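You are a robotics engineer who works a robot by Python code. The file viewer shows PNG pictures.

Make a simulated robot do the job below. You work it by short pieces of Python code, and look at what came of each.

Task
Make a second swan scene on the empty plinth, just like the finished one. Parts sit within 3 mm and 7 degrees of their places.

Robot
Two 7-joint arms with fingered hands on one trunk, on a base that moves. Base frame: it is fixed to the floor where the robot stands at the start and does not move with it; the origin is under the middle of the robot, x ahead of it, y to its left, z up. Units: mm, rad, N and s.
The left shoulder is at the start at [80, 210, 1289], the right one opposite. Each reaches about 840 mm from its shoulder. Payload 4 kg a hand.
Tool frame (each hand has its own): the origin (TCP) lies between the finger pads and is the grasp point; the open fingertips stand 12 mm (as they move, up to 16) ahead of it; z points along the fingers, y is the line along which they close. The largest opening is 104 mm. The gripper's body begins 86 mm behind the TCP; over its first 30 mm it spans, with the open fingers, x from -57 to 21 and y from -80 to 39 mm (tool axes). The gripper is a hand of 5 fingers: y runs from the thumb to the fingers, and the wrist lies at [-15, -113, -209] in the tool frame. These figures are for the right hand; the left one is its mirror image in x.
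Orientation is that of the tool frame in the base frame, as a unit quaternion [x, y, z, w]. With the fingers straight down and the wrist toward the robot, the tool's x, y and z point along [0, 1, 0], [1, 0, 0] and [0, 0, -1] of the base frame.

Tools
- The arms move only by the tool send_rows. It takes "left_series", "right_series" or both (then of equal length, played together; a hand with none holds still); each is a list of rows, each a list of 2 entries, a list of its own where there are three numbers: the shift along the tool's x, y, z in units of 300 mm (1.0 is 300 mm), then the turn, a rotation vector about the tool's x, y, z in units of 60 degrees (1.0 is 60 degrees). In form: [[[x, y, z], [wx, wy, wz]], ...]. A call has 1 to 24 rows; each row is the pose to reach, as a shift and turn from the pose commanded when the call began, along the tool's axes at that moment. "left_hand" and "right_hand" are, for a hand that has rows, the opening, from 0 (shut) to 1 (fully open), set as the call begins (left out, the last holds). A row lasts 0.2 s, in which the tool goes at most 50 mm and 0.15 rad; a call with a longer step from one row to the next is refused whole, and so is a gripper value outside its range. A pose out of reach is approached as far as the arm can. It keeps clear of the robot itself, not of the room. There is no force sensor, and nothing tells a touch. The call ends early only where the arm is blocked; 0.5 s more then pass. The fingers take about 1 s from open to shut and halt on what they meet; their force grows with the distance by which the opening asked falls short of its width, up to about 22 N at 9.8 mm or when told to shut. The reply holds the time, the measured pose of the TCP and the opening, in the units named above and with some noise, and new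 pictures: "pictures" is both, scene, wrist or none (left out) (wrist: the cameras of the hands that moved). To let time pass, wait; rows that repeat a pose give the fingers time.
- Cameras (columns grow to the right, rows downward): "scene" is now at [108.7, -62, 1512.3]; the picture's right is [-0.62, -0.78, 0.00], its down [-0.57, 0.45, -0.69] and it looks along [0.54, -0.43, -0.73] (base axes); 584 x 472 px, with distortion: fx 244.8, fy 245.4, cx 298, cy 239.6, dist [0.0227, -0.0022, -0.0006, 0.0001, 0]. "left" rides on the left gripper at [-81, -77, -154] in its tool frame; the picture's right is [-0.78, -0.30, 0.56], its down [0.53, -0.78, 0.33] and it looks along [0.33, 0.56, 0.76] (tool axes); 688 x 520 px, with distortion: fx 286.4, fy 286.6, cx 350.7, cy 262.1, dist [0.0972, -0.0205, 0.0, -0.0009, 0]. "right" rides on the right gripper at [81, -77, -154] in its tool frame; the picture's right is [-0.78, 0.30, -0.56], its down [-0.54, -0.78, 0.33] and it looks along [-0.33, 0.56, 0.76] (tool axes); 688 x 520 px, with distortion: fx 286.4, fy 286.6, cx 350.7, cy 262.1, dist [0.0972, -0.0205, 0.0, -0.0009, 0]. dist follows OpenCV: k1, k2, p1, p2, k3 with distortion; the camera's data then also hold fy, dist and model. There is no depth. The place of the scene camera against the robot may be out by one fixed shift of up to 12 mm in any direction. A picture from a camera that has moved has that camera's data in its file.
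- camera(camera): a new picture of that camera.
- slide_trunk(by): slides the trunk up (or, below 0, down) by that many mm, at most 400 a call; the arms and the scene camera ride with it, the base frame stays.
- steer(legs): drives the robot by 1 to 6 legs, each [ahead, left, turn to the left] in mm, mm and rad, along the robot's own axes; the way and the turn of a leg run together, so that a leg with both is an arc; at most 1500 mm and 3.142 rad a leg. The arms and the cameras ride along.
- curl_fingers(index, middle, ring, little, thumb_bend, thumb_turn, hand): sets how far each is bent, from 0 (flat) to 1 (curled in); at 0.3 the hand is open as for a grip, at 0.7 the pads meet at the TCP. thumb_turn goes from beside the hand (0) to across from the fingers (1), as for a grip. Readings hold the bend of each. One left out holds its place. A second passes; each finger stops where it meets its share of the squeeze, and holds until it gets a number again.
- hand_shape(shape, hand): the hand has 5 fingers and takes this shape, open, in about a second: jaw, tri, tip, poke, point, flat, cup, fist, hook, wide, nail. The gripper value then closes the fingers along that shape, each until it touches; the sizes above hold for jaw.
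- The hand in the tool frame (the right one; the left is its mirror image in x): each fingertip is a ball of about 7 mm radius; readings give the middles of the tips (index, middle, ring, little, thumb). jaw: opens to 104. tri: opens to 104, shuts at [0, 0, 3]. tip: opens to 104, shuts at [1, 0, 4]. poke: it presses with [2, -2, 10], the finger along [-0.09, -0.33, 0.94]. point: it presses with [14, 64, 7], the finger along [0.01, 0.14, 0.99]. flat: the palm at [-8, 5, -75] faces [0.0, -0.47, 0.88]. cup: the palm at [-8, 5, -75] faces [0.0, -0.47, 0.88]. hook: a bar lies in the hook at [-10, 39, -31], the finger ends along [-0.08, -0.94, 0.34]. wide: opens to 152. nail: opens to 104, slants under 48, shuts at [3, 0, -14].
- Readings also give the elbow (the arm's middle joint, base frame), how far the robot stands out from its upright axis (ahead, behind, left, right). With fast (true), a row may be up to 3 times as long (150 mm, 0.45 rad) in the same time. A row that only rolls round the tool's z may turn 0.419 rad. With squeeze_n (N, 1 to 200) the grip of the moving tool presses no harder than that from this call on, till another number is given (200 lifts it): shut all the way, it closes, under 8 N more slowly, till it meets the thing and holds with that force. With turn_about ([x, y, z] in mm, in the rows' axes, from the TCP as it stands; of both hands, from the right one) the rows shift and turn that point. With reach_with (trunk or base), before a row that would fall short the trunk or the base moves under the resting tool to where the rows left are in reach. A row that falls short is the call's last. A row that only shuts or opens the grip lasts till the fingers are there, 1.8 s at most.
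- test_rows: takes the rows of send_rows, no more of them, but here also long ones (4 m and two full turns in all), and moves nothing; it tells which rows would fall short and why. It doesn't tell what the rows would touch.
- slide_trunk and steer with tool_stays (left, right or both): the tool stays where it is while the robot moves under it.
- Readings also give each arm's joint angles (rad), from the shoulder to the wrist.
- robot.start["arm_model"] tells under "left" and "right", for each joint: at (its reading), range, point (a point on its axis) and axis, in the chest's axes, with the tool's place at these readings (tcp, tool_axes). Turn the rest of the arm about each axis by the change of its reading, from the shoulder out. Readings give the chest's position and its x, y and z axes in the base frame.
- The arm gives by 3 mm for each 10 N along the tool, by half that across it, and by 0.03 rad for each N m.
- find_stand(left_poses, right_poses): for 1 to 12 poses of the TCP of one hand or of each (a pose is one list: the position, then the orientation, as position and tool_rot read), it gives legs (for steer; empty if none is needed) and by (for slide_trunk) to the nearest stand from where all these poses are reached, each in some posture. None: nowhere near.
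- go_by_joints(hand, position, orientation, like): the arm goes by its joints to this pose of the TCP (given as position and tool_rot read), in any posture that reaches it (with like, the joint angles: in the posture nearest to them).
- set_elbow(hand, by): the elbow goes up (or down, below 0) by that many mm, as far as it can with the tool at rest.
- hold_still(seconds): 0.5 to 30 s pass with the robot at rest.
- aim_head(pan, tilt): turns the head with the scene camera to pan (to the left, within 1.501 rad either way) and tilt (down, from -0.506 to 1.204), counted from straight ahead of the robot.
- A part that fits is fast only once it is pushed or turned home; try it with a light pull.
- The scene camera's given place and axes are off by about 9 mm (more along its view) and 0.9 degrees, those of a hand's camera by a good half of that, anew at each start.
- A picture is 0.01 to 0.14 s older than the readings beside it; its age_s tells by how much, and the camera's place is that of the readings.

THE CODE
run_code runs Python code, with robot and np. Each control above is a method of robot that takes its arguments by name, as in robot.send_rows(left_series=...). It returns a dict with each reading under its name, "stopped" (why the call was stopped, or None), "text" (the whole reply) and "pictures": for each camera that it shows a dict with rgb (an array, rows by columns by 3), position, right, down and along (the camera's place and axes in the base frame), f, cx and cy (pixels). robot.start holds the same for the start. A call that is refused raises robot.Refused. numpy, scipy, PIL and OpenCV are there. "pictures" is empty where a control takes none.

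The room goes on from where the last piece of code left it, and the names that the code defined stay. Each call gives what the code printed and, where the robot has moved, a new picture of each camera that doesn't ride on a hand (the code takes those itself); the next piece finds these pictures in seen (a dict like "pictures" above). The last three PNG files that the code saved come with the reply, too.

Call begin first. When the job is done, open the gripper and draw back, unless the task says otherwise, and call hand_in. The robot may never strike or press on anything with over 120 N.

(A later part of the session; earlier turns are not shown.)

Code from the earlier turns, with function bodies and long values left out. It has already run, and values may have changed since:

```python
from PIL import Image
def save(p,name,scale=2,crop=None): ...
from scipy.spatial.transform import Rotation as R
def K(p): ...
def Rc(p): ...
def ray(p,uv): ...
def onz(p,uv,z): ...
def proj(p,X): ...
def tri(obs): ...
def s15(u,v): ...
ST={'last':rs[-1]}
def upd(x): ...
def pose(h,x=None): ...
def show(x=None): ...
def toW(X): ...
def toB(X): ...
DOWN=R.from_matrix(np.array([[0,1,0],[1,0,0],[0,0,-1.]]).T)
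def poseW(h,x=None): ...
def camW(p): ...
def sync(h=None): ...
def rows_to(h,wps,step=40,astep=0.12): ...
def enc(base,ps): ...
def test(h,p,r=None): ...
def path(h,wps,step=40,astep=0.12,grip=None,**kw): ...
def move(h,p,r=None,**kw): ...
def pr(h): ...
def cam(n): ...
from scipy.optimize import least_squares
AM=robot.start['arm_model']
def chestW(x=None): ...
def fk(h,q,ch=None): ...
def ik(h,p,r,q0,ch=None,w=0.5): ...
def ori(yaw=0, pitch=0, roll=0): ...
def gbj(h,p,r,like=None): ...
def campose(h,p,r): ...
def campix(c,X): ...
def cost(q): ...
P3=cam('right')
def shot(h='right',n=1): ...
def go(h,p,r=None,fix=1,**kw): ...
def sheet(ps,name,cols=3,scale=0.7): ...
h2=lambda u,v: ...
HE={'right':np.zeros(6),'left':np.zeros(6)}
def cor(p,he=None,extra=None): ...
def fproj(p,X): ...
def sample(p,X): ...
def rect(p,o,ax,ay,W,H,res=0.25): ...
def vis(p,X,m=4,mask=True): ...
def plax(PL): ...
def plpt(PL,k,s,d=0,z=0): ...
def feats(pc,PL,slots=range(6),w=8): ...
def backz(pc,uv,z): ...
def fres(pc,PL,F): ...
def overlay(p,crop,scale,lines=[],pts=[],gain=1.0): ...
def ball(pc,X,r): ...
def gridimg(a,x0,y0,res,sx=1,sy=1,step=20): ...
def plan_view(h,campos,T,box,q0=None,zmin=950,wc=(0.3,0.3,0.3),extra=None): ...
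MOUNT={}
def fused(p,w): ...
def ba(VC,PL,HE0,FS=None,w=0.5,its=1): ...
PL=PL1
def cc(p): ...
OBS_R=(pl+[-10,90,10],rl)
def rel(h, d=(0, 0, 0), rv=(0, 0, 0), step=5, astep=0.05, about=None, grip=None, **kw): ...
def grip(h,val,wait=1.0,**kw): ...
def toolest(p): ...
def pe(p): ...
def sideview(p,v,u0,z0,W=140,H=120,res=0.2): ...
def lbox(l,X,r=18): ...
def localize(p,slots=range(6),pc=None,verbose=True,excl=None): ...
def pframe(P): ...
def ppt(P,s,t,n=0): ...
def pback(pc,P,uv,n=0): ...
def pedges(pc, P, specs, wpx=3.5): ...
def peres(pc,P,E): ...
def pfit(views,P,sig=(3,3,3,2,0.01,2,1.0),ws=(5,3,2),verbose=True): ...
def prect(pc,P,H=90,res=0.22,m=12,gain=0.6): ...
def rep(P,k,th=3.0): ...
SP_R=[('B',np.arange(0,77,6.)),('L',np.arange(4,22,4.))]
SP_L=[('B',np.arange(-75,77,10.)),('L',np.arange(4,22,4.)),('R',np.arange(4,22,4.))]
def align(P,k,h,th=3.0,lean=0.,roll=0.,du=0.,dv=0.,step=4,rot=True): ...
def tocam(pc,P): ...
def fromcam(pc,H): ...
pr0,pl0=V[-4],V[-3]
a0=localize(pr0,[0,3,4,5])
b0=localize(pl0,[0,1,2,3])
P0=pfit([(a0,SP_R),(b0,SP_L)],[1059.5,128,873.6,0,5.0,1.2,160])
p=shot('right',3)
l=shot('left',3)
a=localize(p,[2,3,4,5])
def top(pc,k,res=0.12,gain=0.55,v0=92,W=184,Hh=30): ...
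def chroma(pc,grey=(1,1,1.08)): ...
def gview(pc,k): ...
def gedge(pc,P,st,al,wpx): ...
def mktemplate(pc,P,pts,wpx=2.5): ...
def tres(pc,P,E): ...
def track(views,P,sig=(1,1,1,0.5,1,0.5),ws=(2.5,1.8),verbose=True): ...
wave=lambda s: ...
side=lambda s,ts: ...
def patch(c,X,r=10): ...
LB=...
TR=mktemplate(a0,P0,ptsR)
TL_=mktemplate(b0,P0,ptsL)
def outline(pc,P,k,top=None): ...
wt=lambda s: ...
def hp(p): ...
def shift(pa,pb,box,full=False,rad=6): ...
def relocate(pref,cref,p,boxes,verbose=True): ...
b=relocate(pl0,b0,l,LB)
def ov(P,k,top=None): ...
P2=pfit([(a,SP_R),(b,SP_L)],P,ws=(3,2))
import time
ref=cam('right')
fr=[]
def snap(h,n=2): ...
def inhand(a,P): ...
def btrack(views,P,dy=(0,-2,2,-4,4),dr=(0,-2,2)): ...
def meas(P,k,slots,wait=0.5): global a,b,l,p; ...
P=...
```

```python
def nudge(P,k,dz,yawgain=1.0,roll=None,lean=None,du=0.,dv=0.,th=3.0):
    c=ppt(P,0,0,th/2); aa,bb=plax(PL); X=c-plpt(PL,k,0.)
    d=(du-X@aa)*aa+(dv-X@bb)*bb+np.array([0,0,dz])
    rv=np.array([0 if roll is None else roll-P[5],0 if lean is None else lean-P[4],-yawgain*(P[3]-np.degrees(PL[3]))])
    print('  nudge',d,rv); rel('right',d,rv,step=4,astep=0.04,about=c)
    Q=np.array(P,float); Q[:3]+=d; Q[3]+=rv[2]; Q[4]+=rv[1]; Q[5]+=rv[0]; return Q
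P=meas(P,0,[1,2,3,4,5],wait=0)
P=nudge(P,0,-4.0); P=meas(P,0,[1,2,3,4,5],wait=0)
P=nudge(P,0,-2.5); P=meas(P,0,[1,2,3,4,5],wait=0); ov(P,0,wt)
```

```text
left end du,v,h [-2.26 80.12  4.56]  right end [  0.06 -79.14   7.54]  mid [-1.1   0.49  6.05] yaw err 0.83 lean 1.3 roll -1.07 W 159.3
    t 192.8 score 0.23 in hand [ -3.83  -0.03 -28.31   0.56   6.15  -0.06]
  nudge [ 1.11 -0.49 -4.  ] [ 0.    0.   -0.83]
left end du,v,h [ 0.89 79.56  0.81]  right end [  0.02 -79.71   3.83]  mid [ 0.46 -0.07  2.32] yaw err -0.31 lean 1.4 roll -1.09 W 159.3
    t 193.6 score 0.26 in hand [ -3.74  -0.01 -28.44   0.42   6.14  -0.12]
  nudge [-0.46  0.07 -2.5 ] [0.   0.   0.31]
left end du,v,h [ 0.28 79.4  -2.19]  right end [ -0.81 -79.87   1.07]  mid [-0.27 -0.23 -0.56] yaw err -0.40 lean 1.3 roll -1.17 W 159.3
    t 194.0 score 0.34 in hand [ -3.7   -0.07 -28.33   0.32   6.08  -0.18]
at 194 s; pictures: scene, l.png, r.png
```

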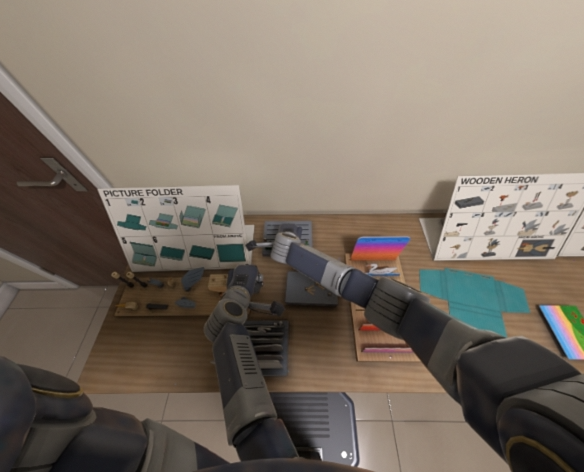

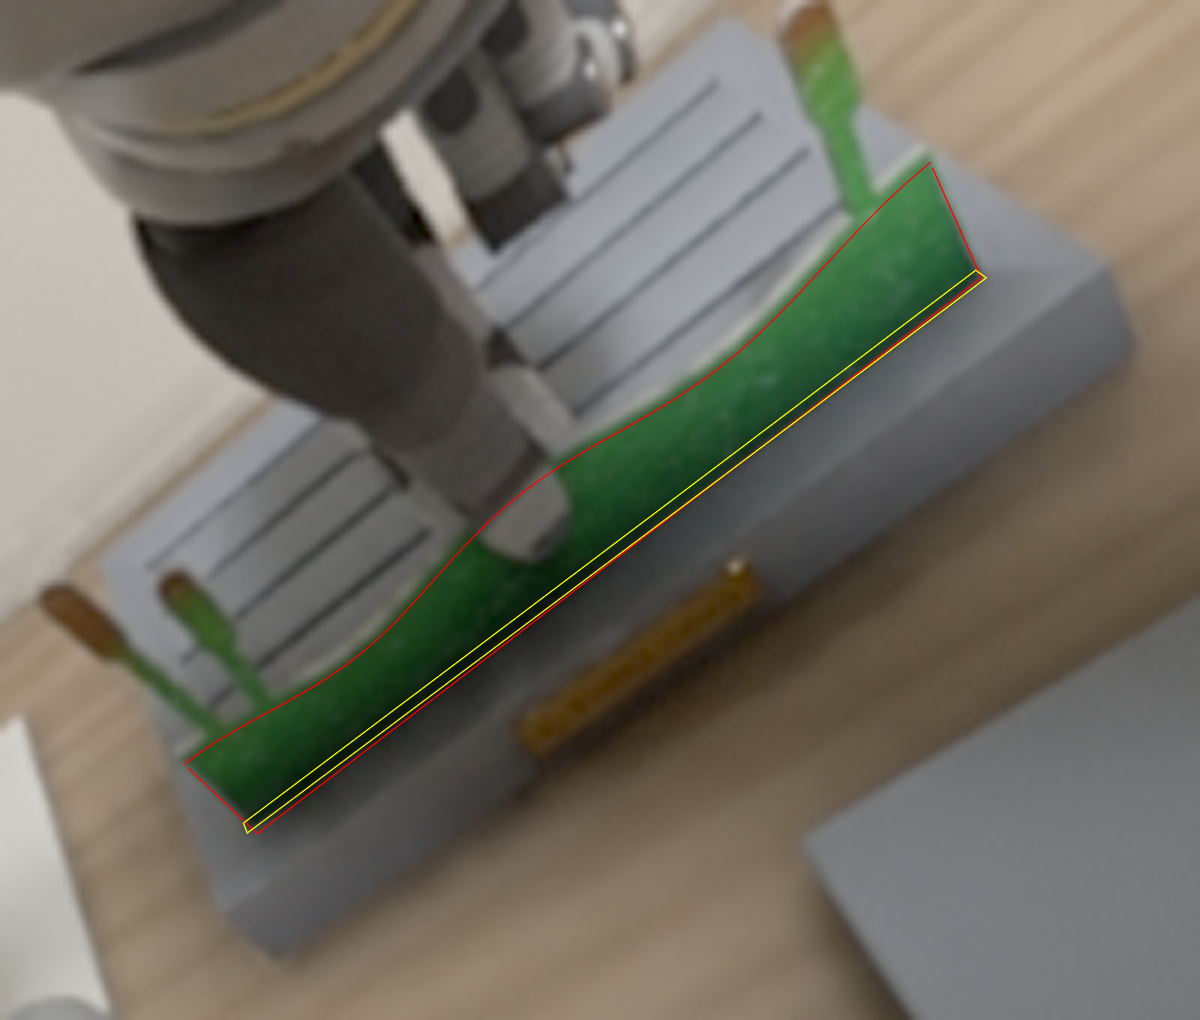

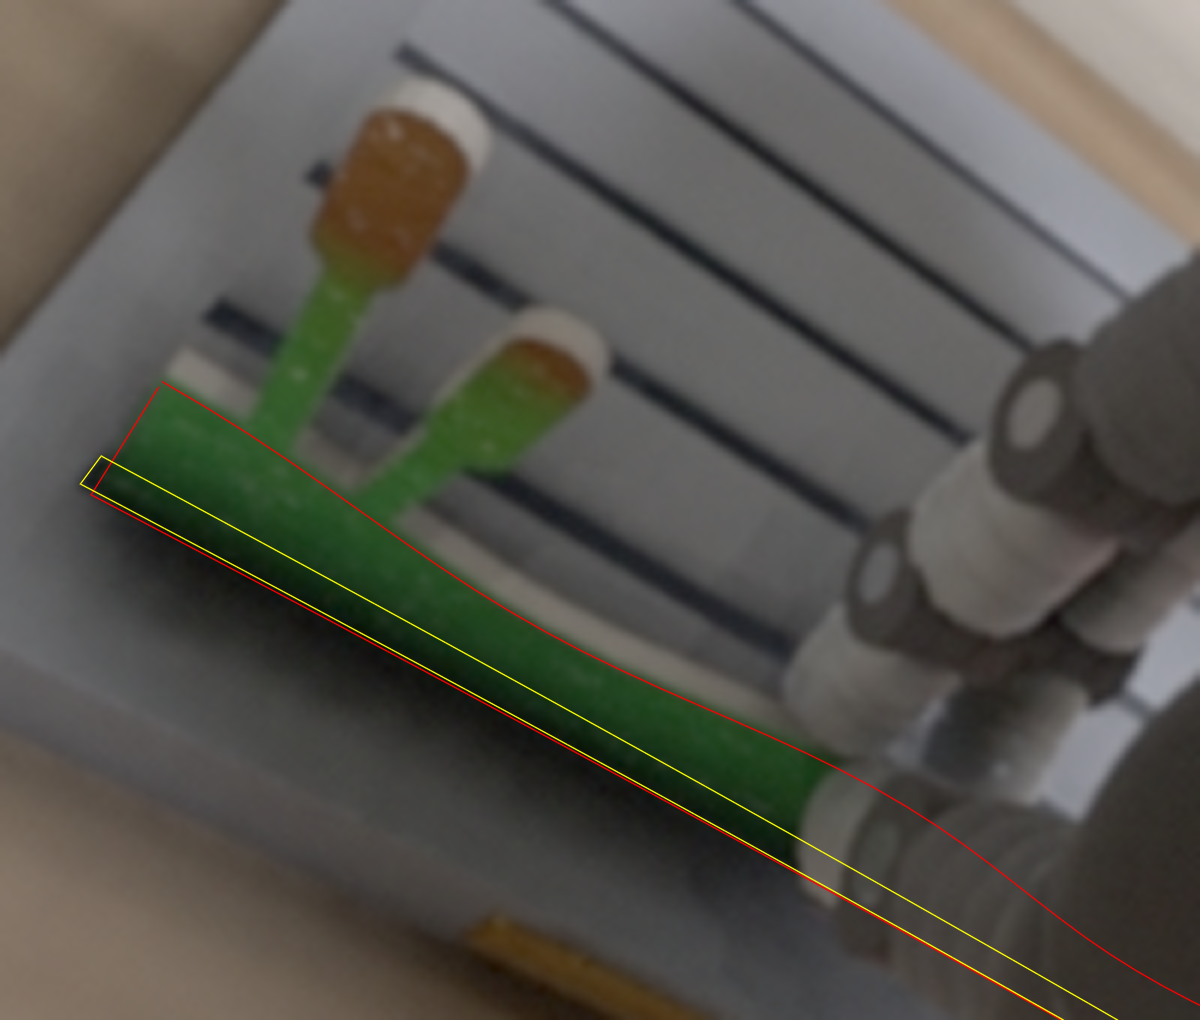

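```python
P=nudge(P,0,-2.5,yawgain=0.7); P=meas(P,0,[1,2,3,4,5],wait=0)
if P[2]-PL[2]<-2:
    rel('right',(0,0,-3),step=1.5); P[2]-=3; P=meas(P,0,[1,2,3,4,5],wait=0)
ov(P,0,wt)
```

```text
nudge [ 0.26  0.24 -2.5 ] [0.   0.   0.28]
left end du,v,h [ 0.73 79.46 -4.14]  right end [  0.22 -79.79  -0.44]  mid [ 0.47 -0.16 -2.29] yaw err -0.18 lean 1.5 roll -1.33 W 159.3
    t 194.5 score 0.33 in hand [ -3.75  -0.01 -28.34   0.02   6.13  -0.37]
left end du,v,h [ 0.4  79.75 -7.94]  right end [  0.4  -79.52  -4.91]  mid [ 0.4   0.11 -6.42] yaw err -0.00 lean 1.5 roll -1.09 W 159.3
    t 195.2 score 0.34 in hand [ -3.58   0.07 -28.67   0.1    6.15  -0.2 ]
at 195 s; pictures: scene, l.png, r.png
```

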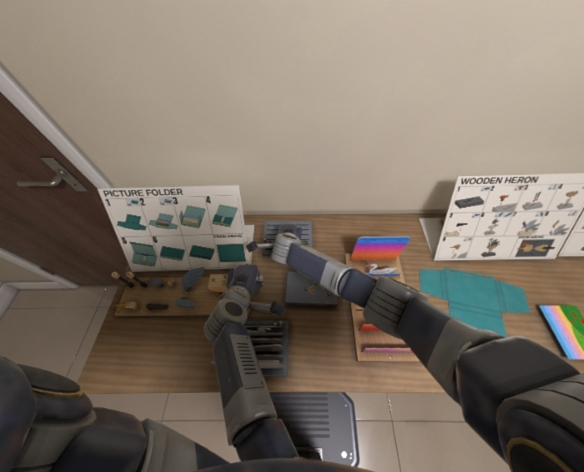

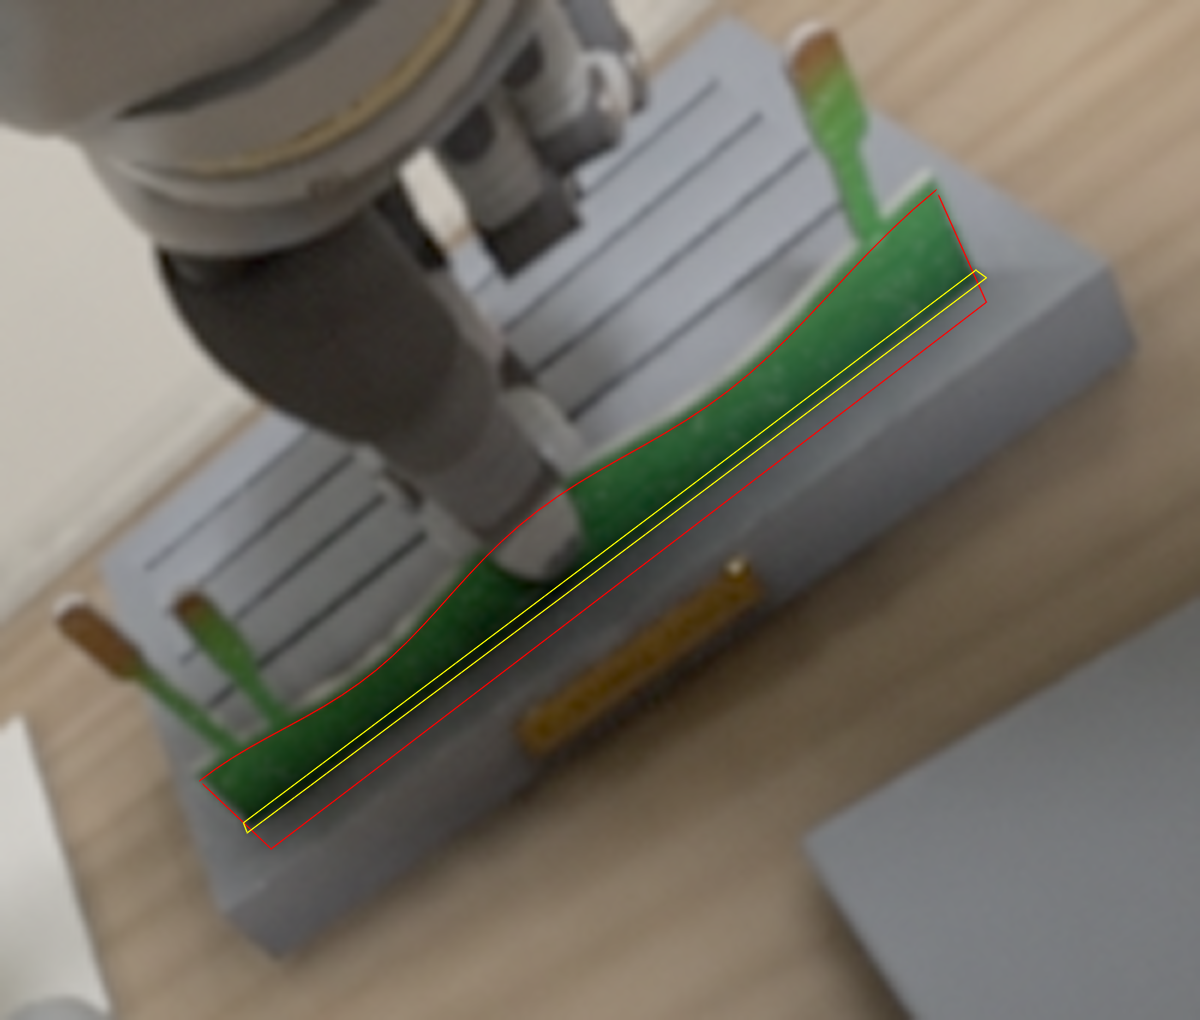

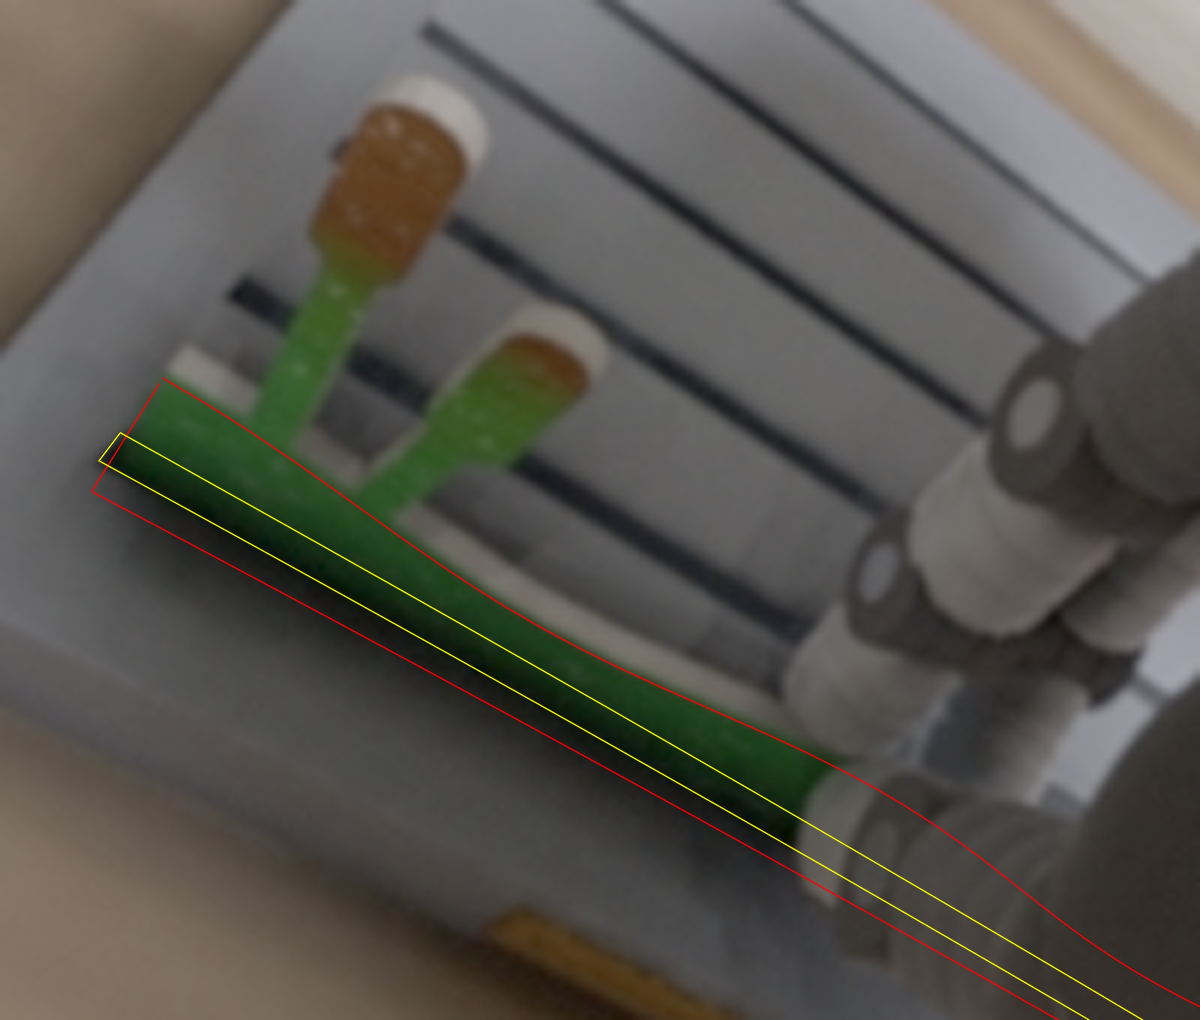

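```python
TRfull,TLfull=TR,TL_
TR=[e for e in TR if e[0][1]>17]; TL_=[e for e in TL_ if e[0][1]>17]
for i in range(4):
    z0=P[2]; rel('right',(0,0,-3),step=1.5); Q=P.copy(); Q[2]-=2; P=meas(Q,0,[1,2,3,4,5],wait=0); pe(p)
    if z0-P[2]<1.2: break
ov(P,0,wt)
```

```text
left end du,v,h [  0.78  79.97 -10.44]  right end [  0.28 -79.29  -7.07]  mid [ 0.53  0.34 -8.75] yaw err -0.18 lean 1.5 roll -1.21 W 159.3
    t 195.8 score 0.23 in hand [ -3.55   0.03 -28.66   0.04   6.14  -0.28]
tool [1064.17  128.09  842.83] [-1.23 -4.92  0.47]
left end du,v,h [  0.54  80.02 -13.23]  right end [  0.26 -79.27 -11.53]  mid [  0.4    0.38 -12.38] yaw err -0.10 lean 1.7 roll -0.61 W 159.3
    t 196.5 score 0.20 in hand [ -3.51   0.26 -28.8    0.08   6.29   0.32]
tool [1064.77  127.66  838.36] [-1.24 -4.9   0.45]
left end du,v,h [  0.67  80.5  -13.48]  right end [  0.18 -78.8  -13.23]  mid [  0.42   0.85 -13.35] yaw err -0.18 lean 2.1 roll -0.09 W 159.3
    t 197.1 score 0.20 in hand [ -3.48   0.22 -28.72  -0.1    6.86   0.76]
tool [1064.06  127.91  838.02] [-1.19 -5.    0.51]
at 197 s; pictures: scene, l.png, r.png
```

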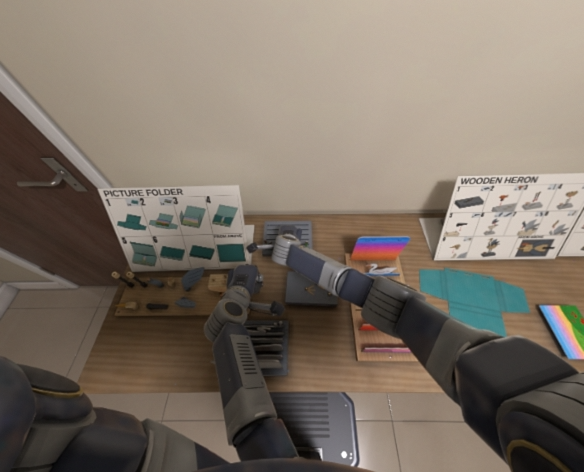

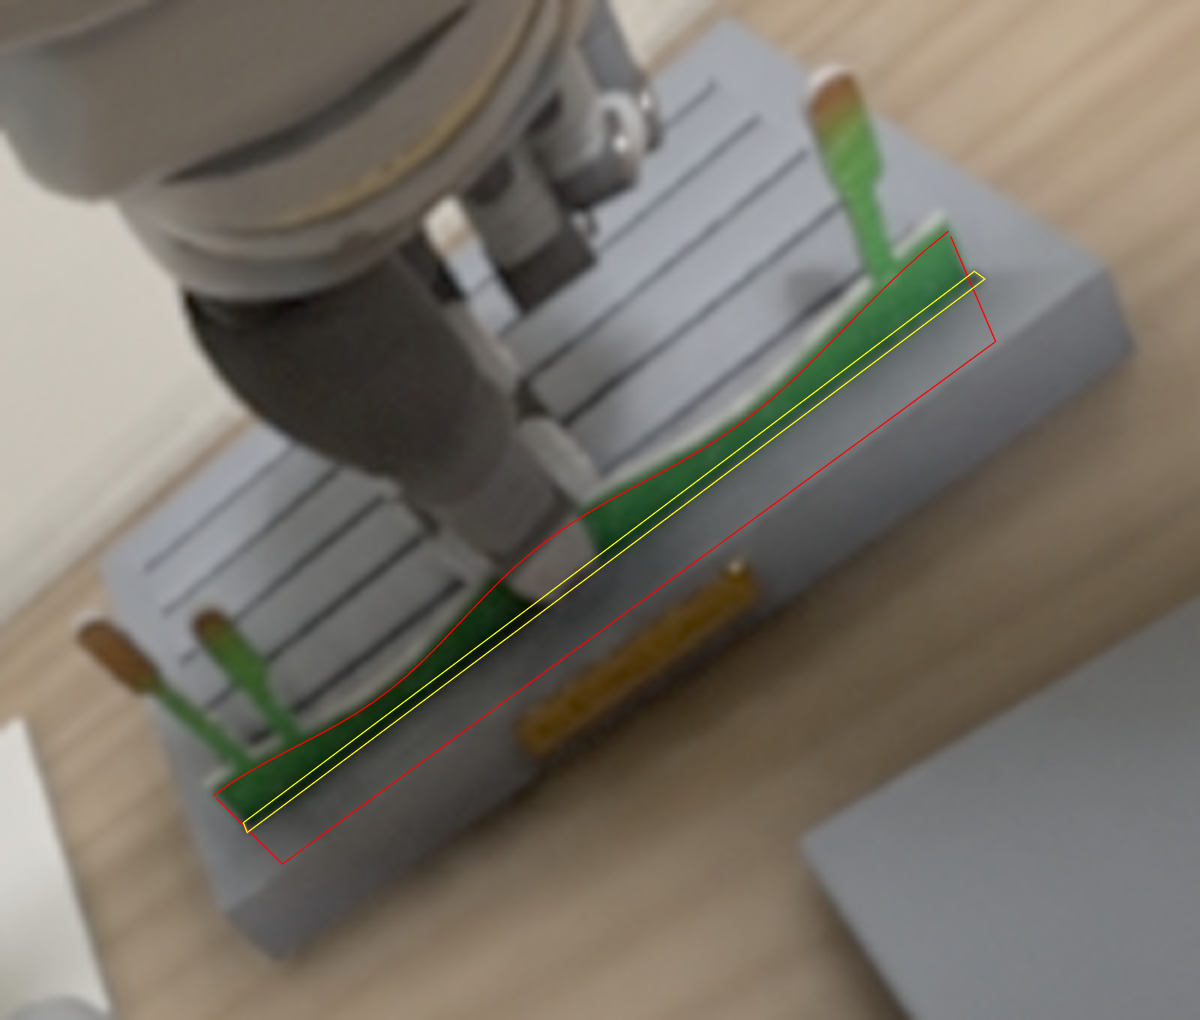

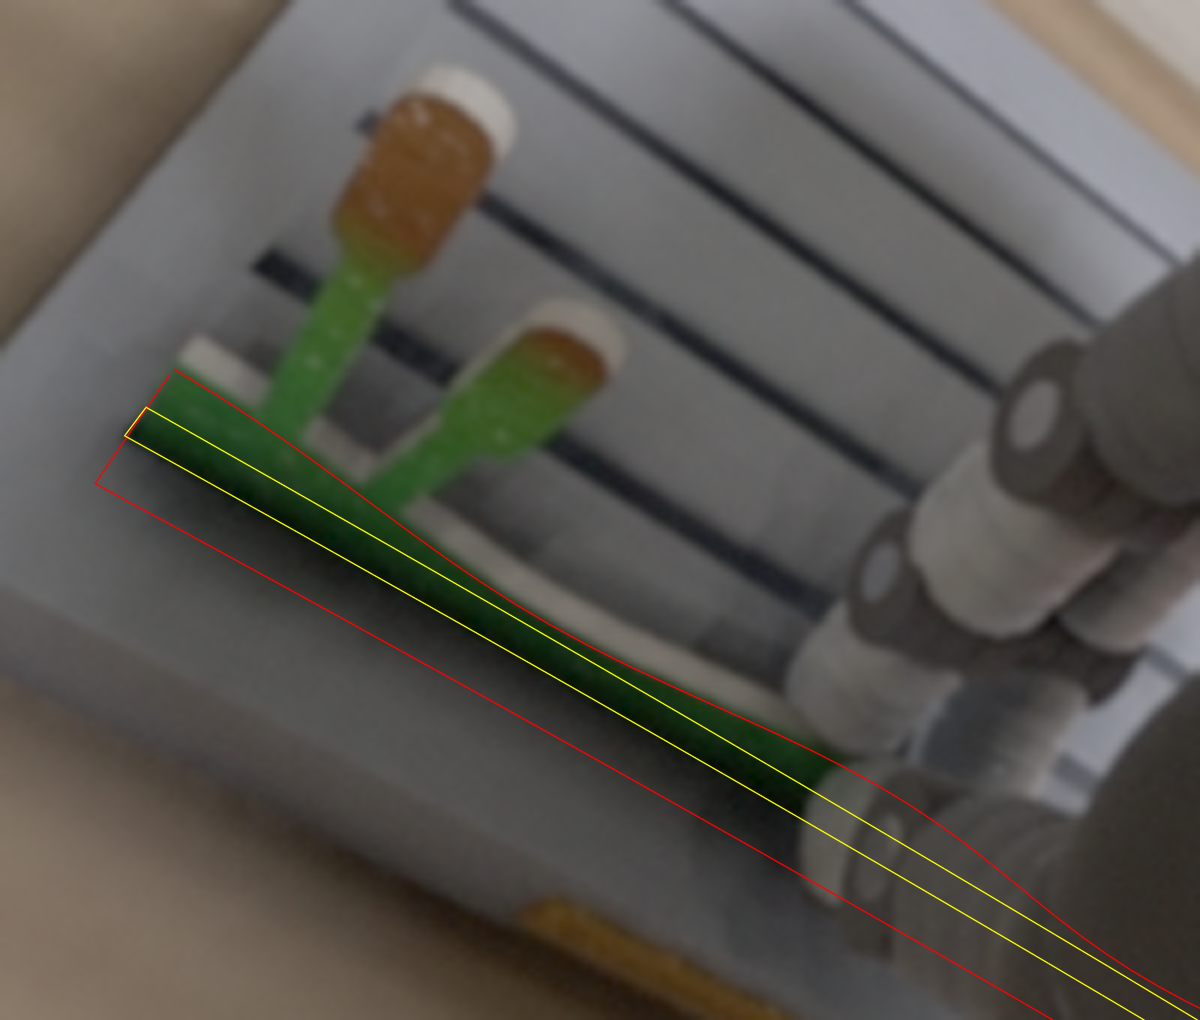

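```python
rel('right',(0,0,1.5)); grip('right',0.12,wait=1.0)
rel('right',(0,0,60),step=10)
P=meas(P,0,[1,2,3,4,5]); PREEDS=P.copy()
Image.fromarray(overlay(l,np.array([330,90,530,260]),6,outline(b,P,0,wt),gain=1.7)).save('l.png'); save(p,'r.png',2)
# finished model, for comparing the seat depth
P3['hand']='right'; c3=cor(P3); c2=cor(dict(P2_:=None) if False else dict(P3))
```

```text
width 11.1 [[9.4, 13.9, 4.0], [-8.5, 13.5, 4.1], [-24.3, -6.9, -55.6], [-35.7, -7.8, -61.9], [0.3, -15.2, 3.8]]
left end du,v,h [  0.47  80.34 -13.44]  right end [ -0.2  -78.96 -12.68]  mid [  0.13   0.69 -13.06] yaw err -0.24 lean 0.1 roll -0.27 W 159.3
    t 202.3 score 0.23 in hand [ -9.12   0.86 -87.82  -0.18   4.72   0.66]
at 202 s; pictures: scene, l.png, r.png
```

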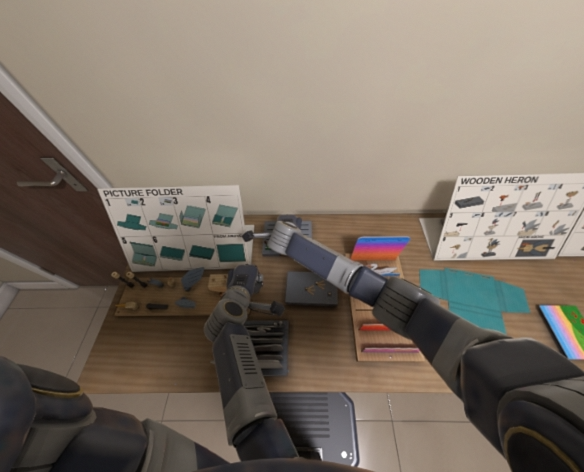

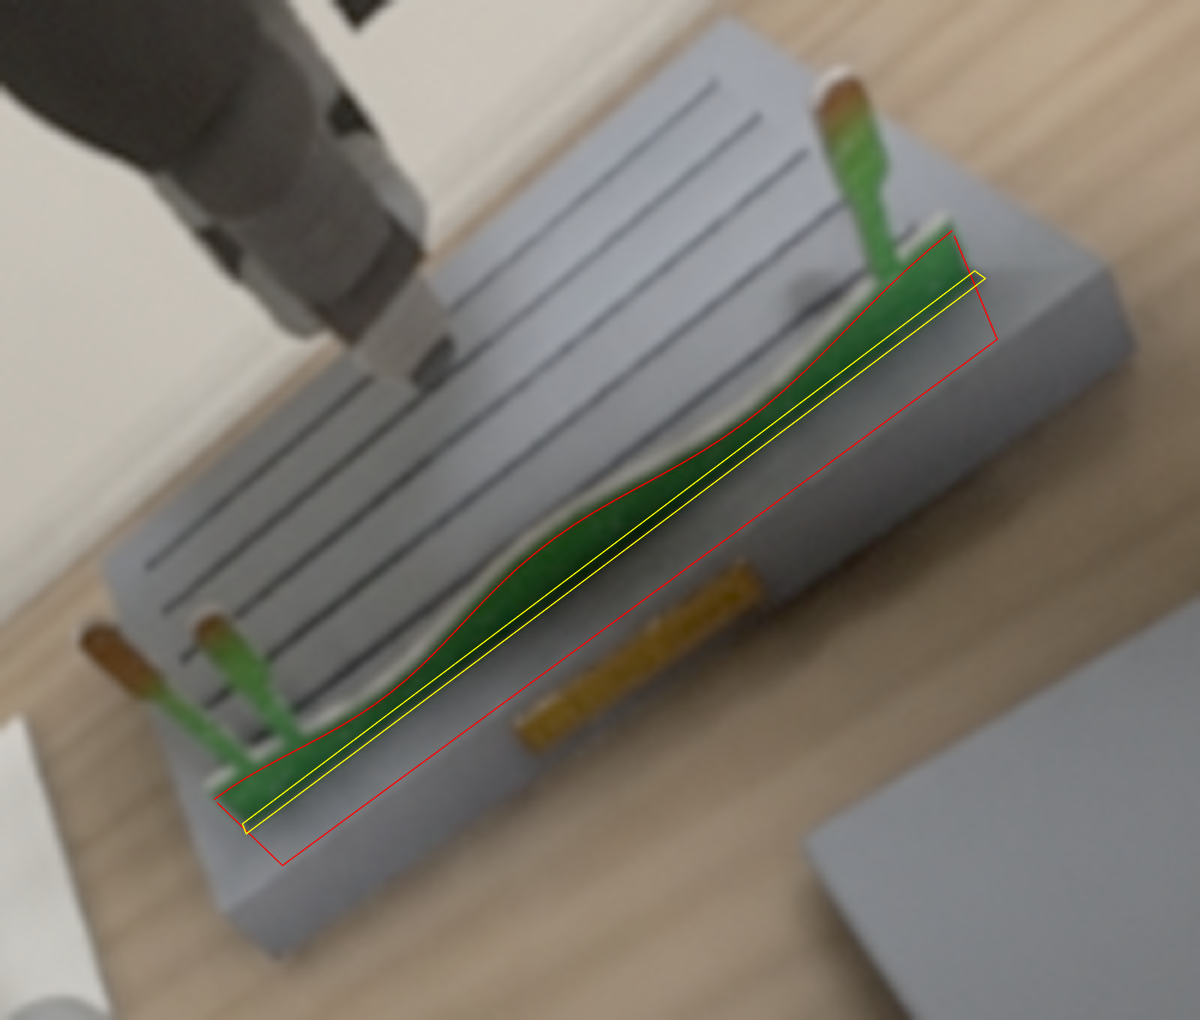

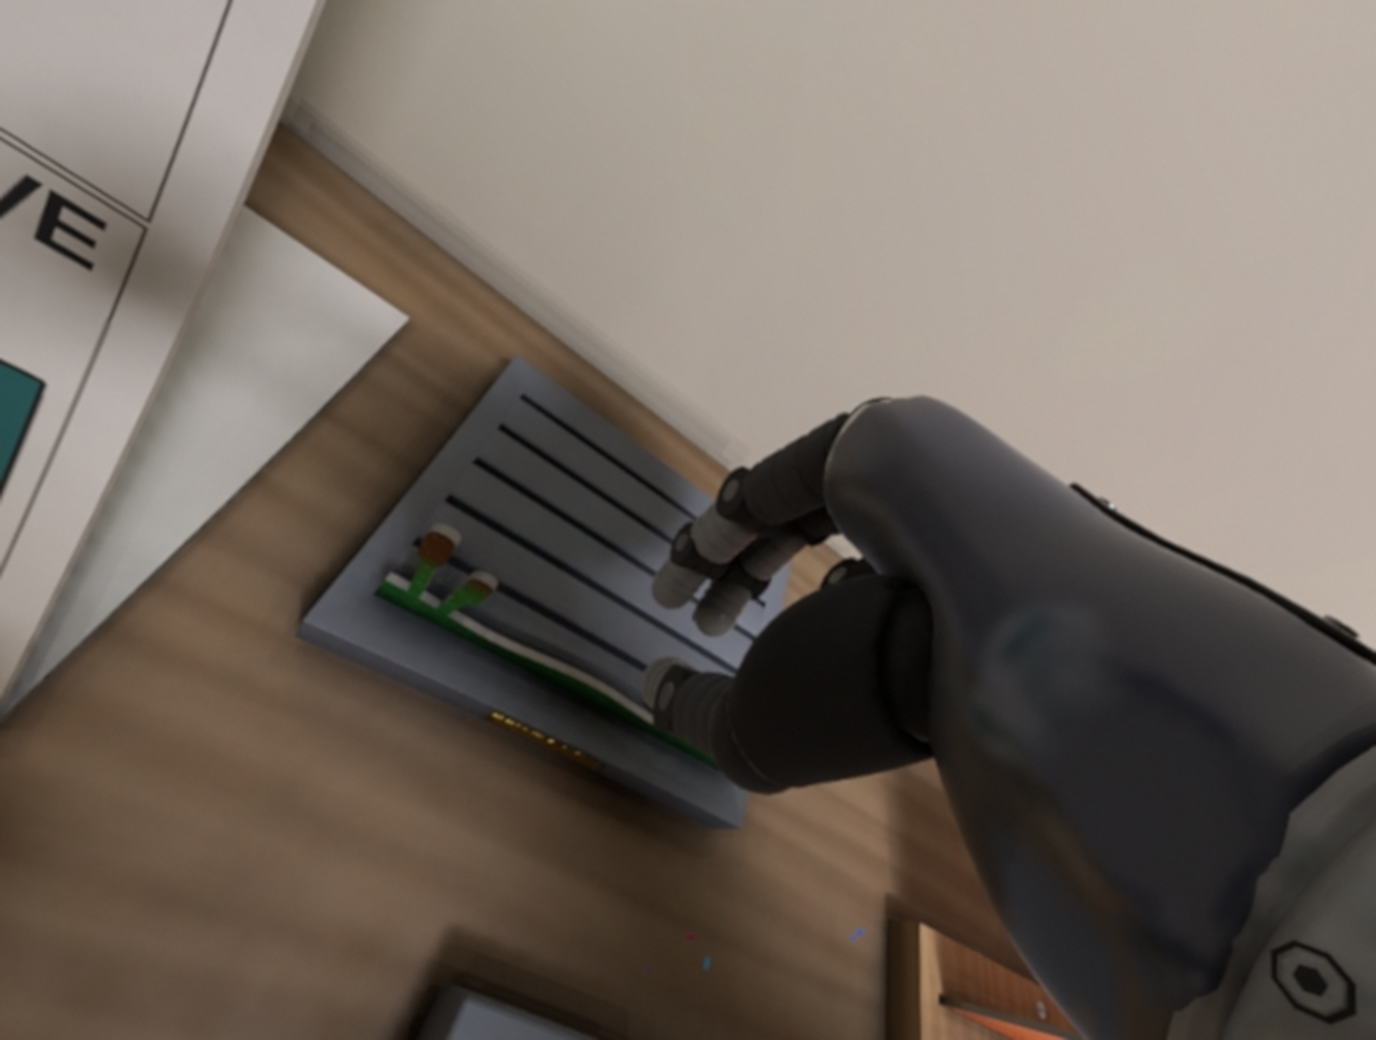

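```python
c3=cor(P3); f3=lambda u,v:((u+0.5)/3.5-0.5,(v+0.5)/3.5-0.5+20)
for n,uv in dict(reedL=(113,770),reedR=(722,928),swanL=(135,697),pinkL=(155,633),purL=(174,572),sunL=(187,513),skyL=(203,460),corner=(153,386)).items(): print(n,onz(c3,f3(*uv),822.4))
A=onz(c3,f3(113,770),822.4);B=onz(c3,f3(722,928),822.4); d=(B-A)/np.linalg.norm(B-A); print(np.linalg.norm(B-A),d)
ims=[]
for k in range(6):
    ims.append(gridimg(255*(rect(c3,A-d*10+np.array([-22*k,0,160]),d,(0,0,-1),180,170,0.34)/255)**0.7,-10,160,0.34,1,-1,20))
sheet(ims,'s.png',3,1)
```

```text
reedL [787.38 128.93 822.4 ]
reedR [785.92 289.18 822.4 ]
swanL [764.98 128.88 822.4 ]
pinkL [743.68 129.02 822.4 ]
purL [721.83 129.24 822.4 ]
sunL [699.92 128.57 822.4 ]
skyL [678.21 128.78 822.4 ]
corner [659.95 116.   822.4 ]
160.26111207315876 [-0.01  1.    0.  ]
at 202 s; pictures: s.png
```

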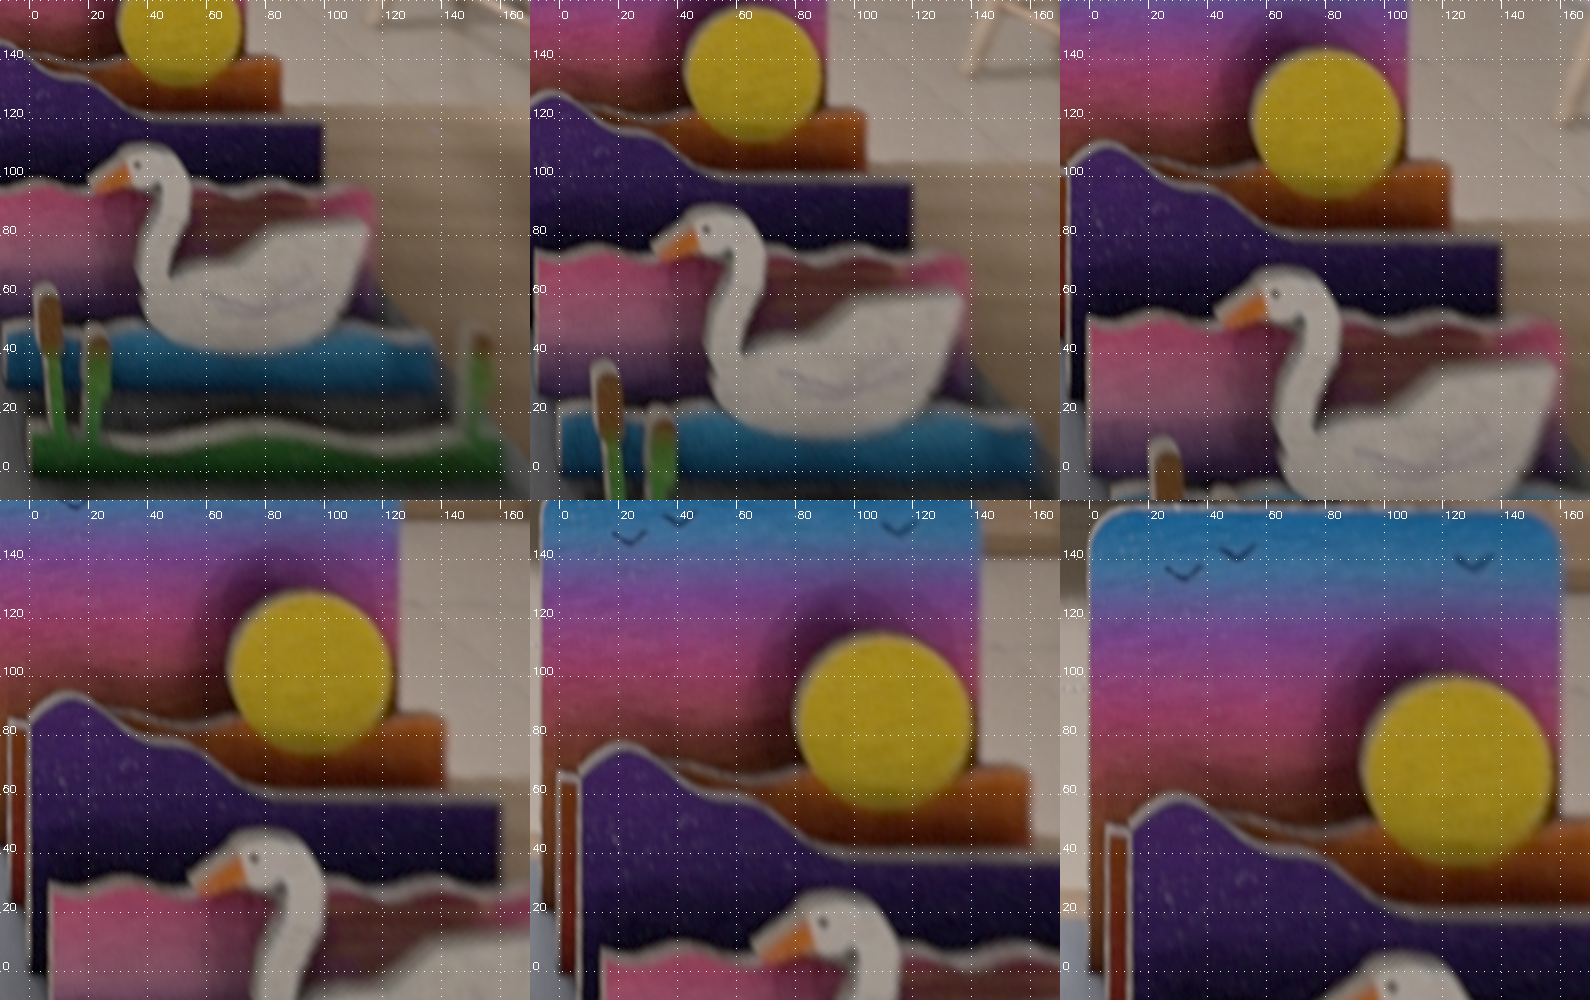

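```python
print(toW(ST['last']['left_elbow']),ST['last']['left_joint angles'])
def ik_elbow(h,p,r,el,q0,ch=None):
    rg=np.array(AM[h]['range']); ch=ch or chestW()
    def f(q):
        pp,rr,pts=fk(h,q,ch); return np.r_[pp-p,(r.inv()*rr).as_rotvec()*300,0.02*(pts[3]-el)]
    s=least_squares(f,np.clip(q0,rg[:,0]+0.03,rg[:,1]-0.03),bounds=(rg[:,0]+0.02,rg[:,1]-0.02)); return s.x,np.linalg.norm(s.fun[:6]).round(1),fk(h,s.x,ch)[2][3]
print(ik_elbow('left',np.array([890,215,910.]),ori(0,12),[500,380,1110],[0.8,-0.3,-1.2,1.8,-0.3,-0.8,0]))
print(ik_elbow('left',np.array([890,215,910.]),ori(0,12),[520,450,1150],[0.3,-0.1,-1.4,1.8,-0.5,-1,0.5]))
for el in ([450,-30,1130],[400,-150,1150],[420,-250,1180]): print(ik_elbow('right',np.array([721,-180,860.]),ori(0,0),el,[0.5,-0.7,-0.4,2,0,-0.8,-0.4]))
print(test('right',[721,-180,860.],ori(0,0)))
```

```text
[ 482.9    89.26 1182.2 ] [1.239, -0.764, -0.721, 1.784, 0.234, -0.531, -1.0]
(array([-0.92, -0.38,  0.37,  1.77, -0.49, -0.75,  0.88]), np.float64(0.0), array([ 482.51,  390.16, 1117.51]))
(array([-1.42, -0.5 ,  0.63,  1.77, -0.5 , -0.86,  1.17]), np.float64(0.0), array([ 530.32,  445.65, 1133.11]))
(array([ 0.73, -0.69,  0.09,  1.85,  0.72, -0.8 , -1.2 ]), np.float64(0.0), array([ 413.34,   10.57, 1170.98]))
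(array([-0.05, -0.79,  0.27,  1.85,  0.53, -0.47, -0.48]), np.float64(0.0), array([ 340.15, -133.42, 1191.92]))
(array([-0.61, -0.92,  0.3 ,  1.85, -0.14, -0.37,  0.61]), np.float64(0.0), array([ 358.82, -266.29, 1222.25]))
every row is in reach
right fingertips at the last pose, as now bent (base frame): [[624.0, -426.0, 854.0], [617.0, -442.0, 854.0], [592.0, -450.0, 913.0], [587.0, -460.0, 919.0], [594.0, -424.0, 855.0]]
at 202 s; pictures: scene
```

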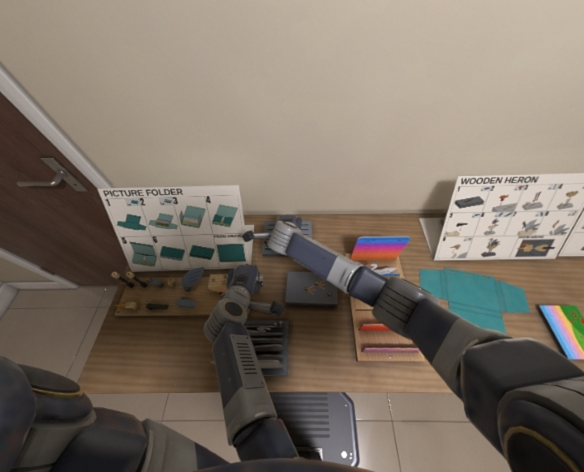

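```python
go('left',(890,215,960),ori(0,12,0),fix=0)
x=upd(robot.set_elbow(hand='left',by=-120)); print(toW(x['left_elbow']),x['left_joint angles'])
x=upd(robot.set_elbow(hand='left',by=25)); print(toW(x['left_elbow']),x['left_joint angles']); sync(); pr('left')
```

```text
[ 484.67   70.32 1197.1 ] [1.269, -0.834, -0.778, 1.95, 0.11, -0.661, -0.93]
[ 507.47   52.46 1218.1 ] [1.375, -0.913, -0.77, 1.948, 0.178, -0.675, -1.115]
left [891.42 217.36 960.1 ] rot vs DOWN(deg) [ -0.15 -12.     0.14] cmd [891.42 217.36 960.1 ] w 95.9 q [1.375, -0.913, -0.77, 1.948, 0.178, -0.675, -1.115] chest z 1389.7
at 204 s; pictures: scene
```

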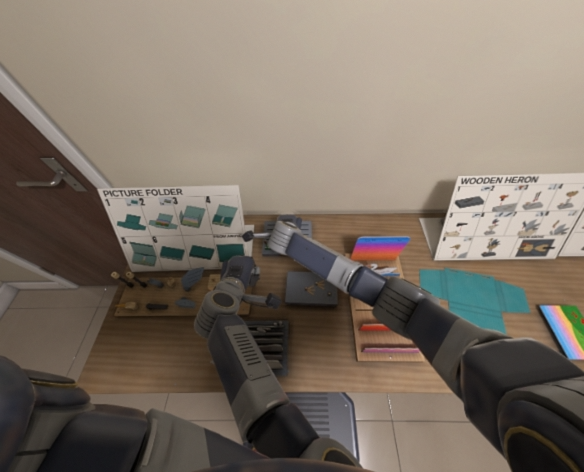

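```python
x=upd(robot.set_elbow(hand='left',by=-30)); sync()
for seed in ([1.4,0.3,-1.6,1.8,-0.5,-0.9,0.5],[0.8,0.3,-1.2,1.8,-0.5,-0.9,0.5],[1.7,0.3,-2,1.8,-0.5,-0.9,0.5]):
    for z in (910,1080):
        print(z,ik_elbow('left',np.array([890,215,z*1.]),ori(0,12),[560,420,1120],seed))
```

```text
910 (array([ 1.72,  0.5 , -2.52,  1.77, -0.5 , -0.87,  1.17]), np.float64(0.0), array([ 531.77,  447.09, 1132.53]))
1080 (array([ 1.52,  0.41, -2.11,  2.26, -0.19, -1.37,  0.72]), np.float64(0.0), array([ 555.77,  423.94, 1118.  ]))
910 (array([-1.42, -0.5 ,  0.62,  1.77, -0.5 , -0.87,  1.17]), np.float64(0.0), array([ 531.78,  447.1 , 1132.47]))
1080 (array([-1.62, -0.41,  1.03,  2.26, -0.19, -1.37,  0.72]), np.float64(0.0), array([ 555.81,  423.94, 1117.95]))
910 (array([ 1.72,  0.5 , -2.52,  1.77, -0.5 , -0.87,  1.17]), np.float64(0.0), array([ 531.77,  447.09, 1132.53]))
1080 (array([ 1.52,  0.41, -2.11,  2.26, -0.19, -1.37,  0.72]), np.float64(0.0), array([ 555.77,  423.94, 1118.  ]))
at 205 s; pictures: scene
```

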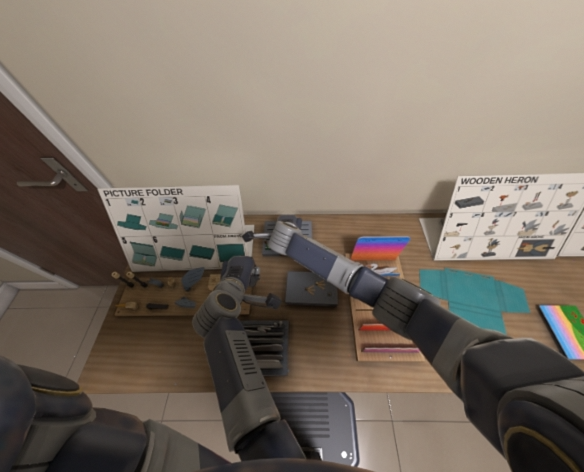

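```python
def to_rack_side():
    sync(); path('right',[((poseW('right')[0][0],poseW('right')[0][1],max(poseW('right')[0][2],1030)),ori(0.3,0,0)),((950,-100,1050),None),((850,-180,1020),None)],step=35)
def left_obs_rack():
    sync('left'); path('left',[((900,230,1040),ori(-20,10,0)),((950,180,1050),ori(-60,12,10))],step=35); go('left',*OBS_R); pr('left'); print(toW(ST['last']['left_elbow']))
to_rack_side(); left_obs_rack()
go('right',(721,-180,920),ori(0.3,0,0),step=25); pr('right'); print(toW(ST['last']['right_elbow']))
p=shot('right',2); l=snap('left')
save(gridimg(255*(rect(cc(p),(719.3,-90,885),(0,-1,0),(0,0,-1),180,75,0.15)/255)**0.6,-90,885,0.15,-1,-1,10),'r.png',1)
save(sideview(l,-175,720.8,820,160,180),'s.png',1.2)
```

```text
OFF left 20.940136734621216 0.18270318450154197 t: 211.8
left_position: [943.6, -156.2, 1047.6]
left_tool_rot: [0.977, 0.174, 0.077, 0.092]
left_gripper_width: 95.9
left_shape: fist
left_bend: [1.0, 1.0, 1.0, 1.0, 0.86, 0.85]
left_fingertips: [[-6.1, -5.4, -57.6], [9.9, -6.9, -56.6], [24.2, -10.1, -62.5], [37.3, -10.6, -67.2], [-18.9, 18.1, -19.7]]
left_joint angles: [1.866, -0.318, -1.609, 1.943, 0.412, -1.491, -1.159]
left_elbow: [609.2, -25.
Traceback (most recent call last):
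  File "code68", line 6, in <module>
    to_rack_side(); left_obs_rack()
                    ~~~~~~~~~~~~~^^
  File "code68", line 5, in left_obs_rack
    sync('left'); path('left',[((900,230,1040),ori(-20,10,0)),((950,180,1050),ori(-60,12,10))],step=35); go('left',*OBS_R); pr('left'); print(toW(ST['last']['left_elbow']))
                  ~~~~^^^^^^^^^^^^^^^^^^^^^^^^^^^^^^^^^^^^^^^^^^^^^^^^^^^^^^^^^^^^^^^^^^^^^^^^^^^^^^^^^
  File "code5", line 43, in path
    print('OFF',h,err,ea,x['text'][:400]); sync(h); raise RuntimeError('move fell short')
                                                    ^^^^^^^^^^^^^^^^^^^^^^^^^^^^^^^^^^^^^
RuntimeError: move fell short
at 212 s; pictures: scene
```

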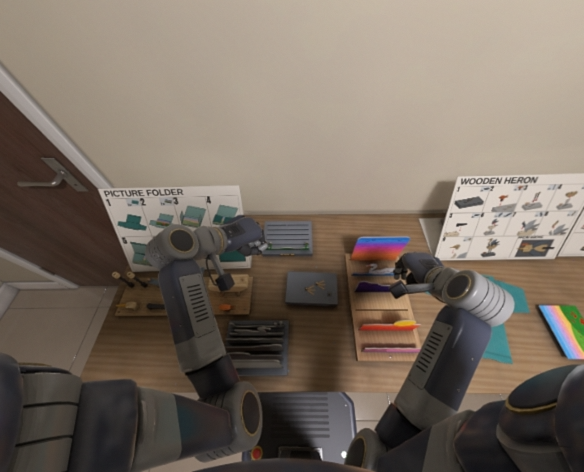

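```python
print(ST['last']['text'][-300:])
sync('left'); rel('left',(0,0,50),step=25)
qq,e=ik('left',np.array([950,170,1100.]),ori(-60,12,10),[0.6,0.3,-0.9,1.7,1.0,-1.2,-0.9]); print(qq,e,fk('left',qq)[2][3])
gbj('left',[950,170,1100.],ori(-60,12,10),qq); pr('left'); print(toW(ST['last']['left_elbow']))
```

```text
[0.0, -1.396]
trunk travel left (down, up): [-765.0, 75.0]
robot x, y, heading: [484.0, -100.4, -0.369]
stands out: [490.0, 270.0, 291.0, 325.0]
chest position: [485.5, -100.7, 1390.8]
chest axes: [[0.9329, -0.3602, -0.0012], [0.3602, 0.9329, -0.0004], [0.0013, 0.0, 1.0]]
head pan, tilt: [0.0, 1.0]
[ 0.72  0.34 -0.85  1.93  0.75 -1.39 -0.73] 0.0006746288901405837 [ 621.89  361.43 1102.28]
left [ 949.92  169.69 1099.  ] rot vs DOWN(deg) [  3.01 -15.6  -58.72] cmd [ 950.  170. 1100.] w 95.9 q [0.707, 0.33, -0.827, 1.941, 0.747, -1.401, -0.737] chest z 1389.7
[ 621.6   352.22 1101.2 ]
at 215 s; pictures: scene
```

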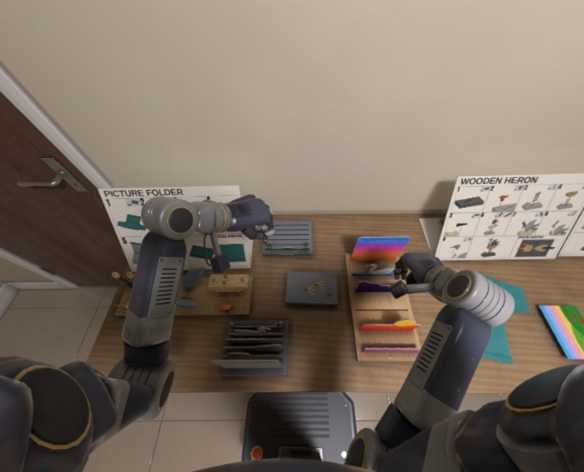

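```python
go('left',*OBS_R); pr('left')
go('right',(721,-180,920),ori(0.3,0,0),step=25); pr('right'); print(toW(ST['last']['right_elbow']))
p=shot('right',2); l=snap('left')
save(gridimg(255*(rect(cc(p),(719.3,-90,885),(0,-1,0),(0,0,-1),180,75,0.15)/255)**0.6,-90,885,0.15,-1,-1,10),'r.png',1)
save(l,'l.png',2)
```

```text
left [ 934.62   51.24 1009.8 ] rot vs DOWN(deg) [   6.01  -41.44 -103.7 ] cmd [ 934.08   52.21 1009.98] w 95.9 q [0.579, 0.314, -0.942, 1.508, 1.225, -1.21, -1.845] chest z 1389.7
right [ 720.96 -180.5   916.5 ] rot vs DOWN(deg) [ 0.03 -0.16  0.42] cmd [ 721. -180.  920.] w 11.1 q [1.185, -0.747, -0.042, 2.065, 0.632, -1.119, -1.391] chest z 1388.4
[ 487.43   71.5  1184.7 ]
at 221 s; pictures: scene, r.png, l.png
```

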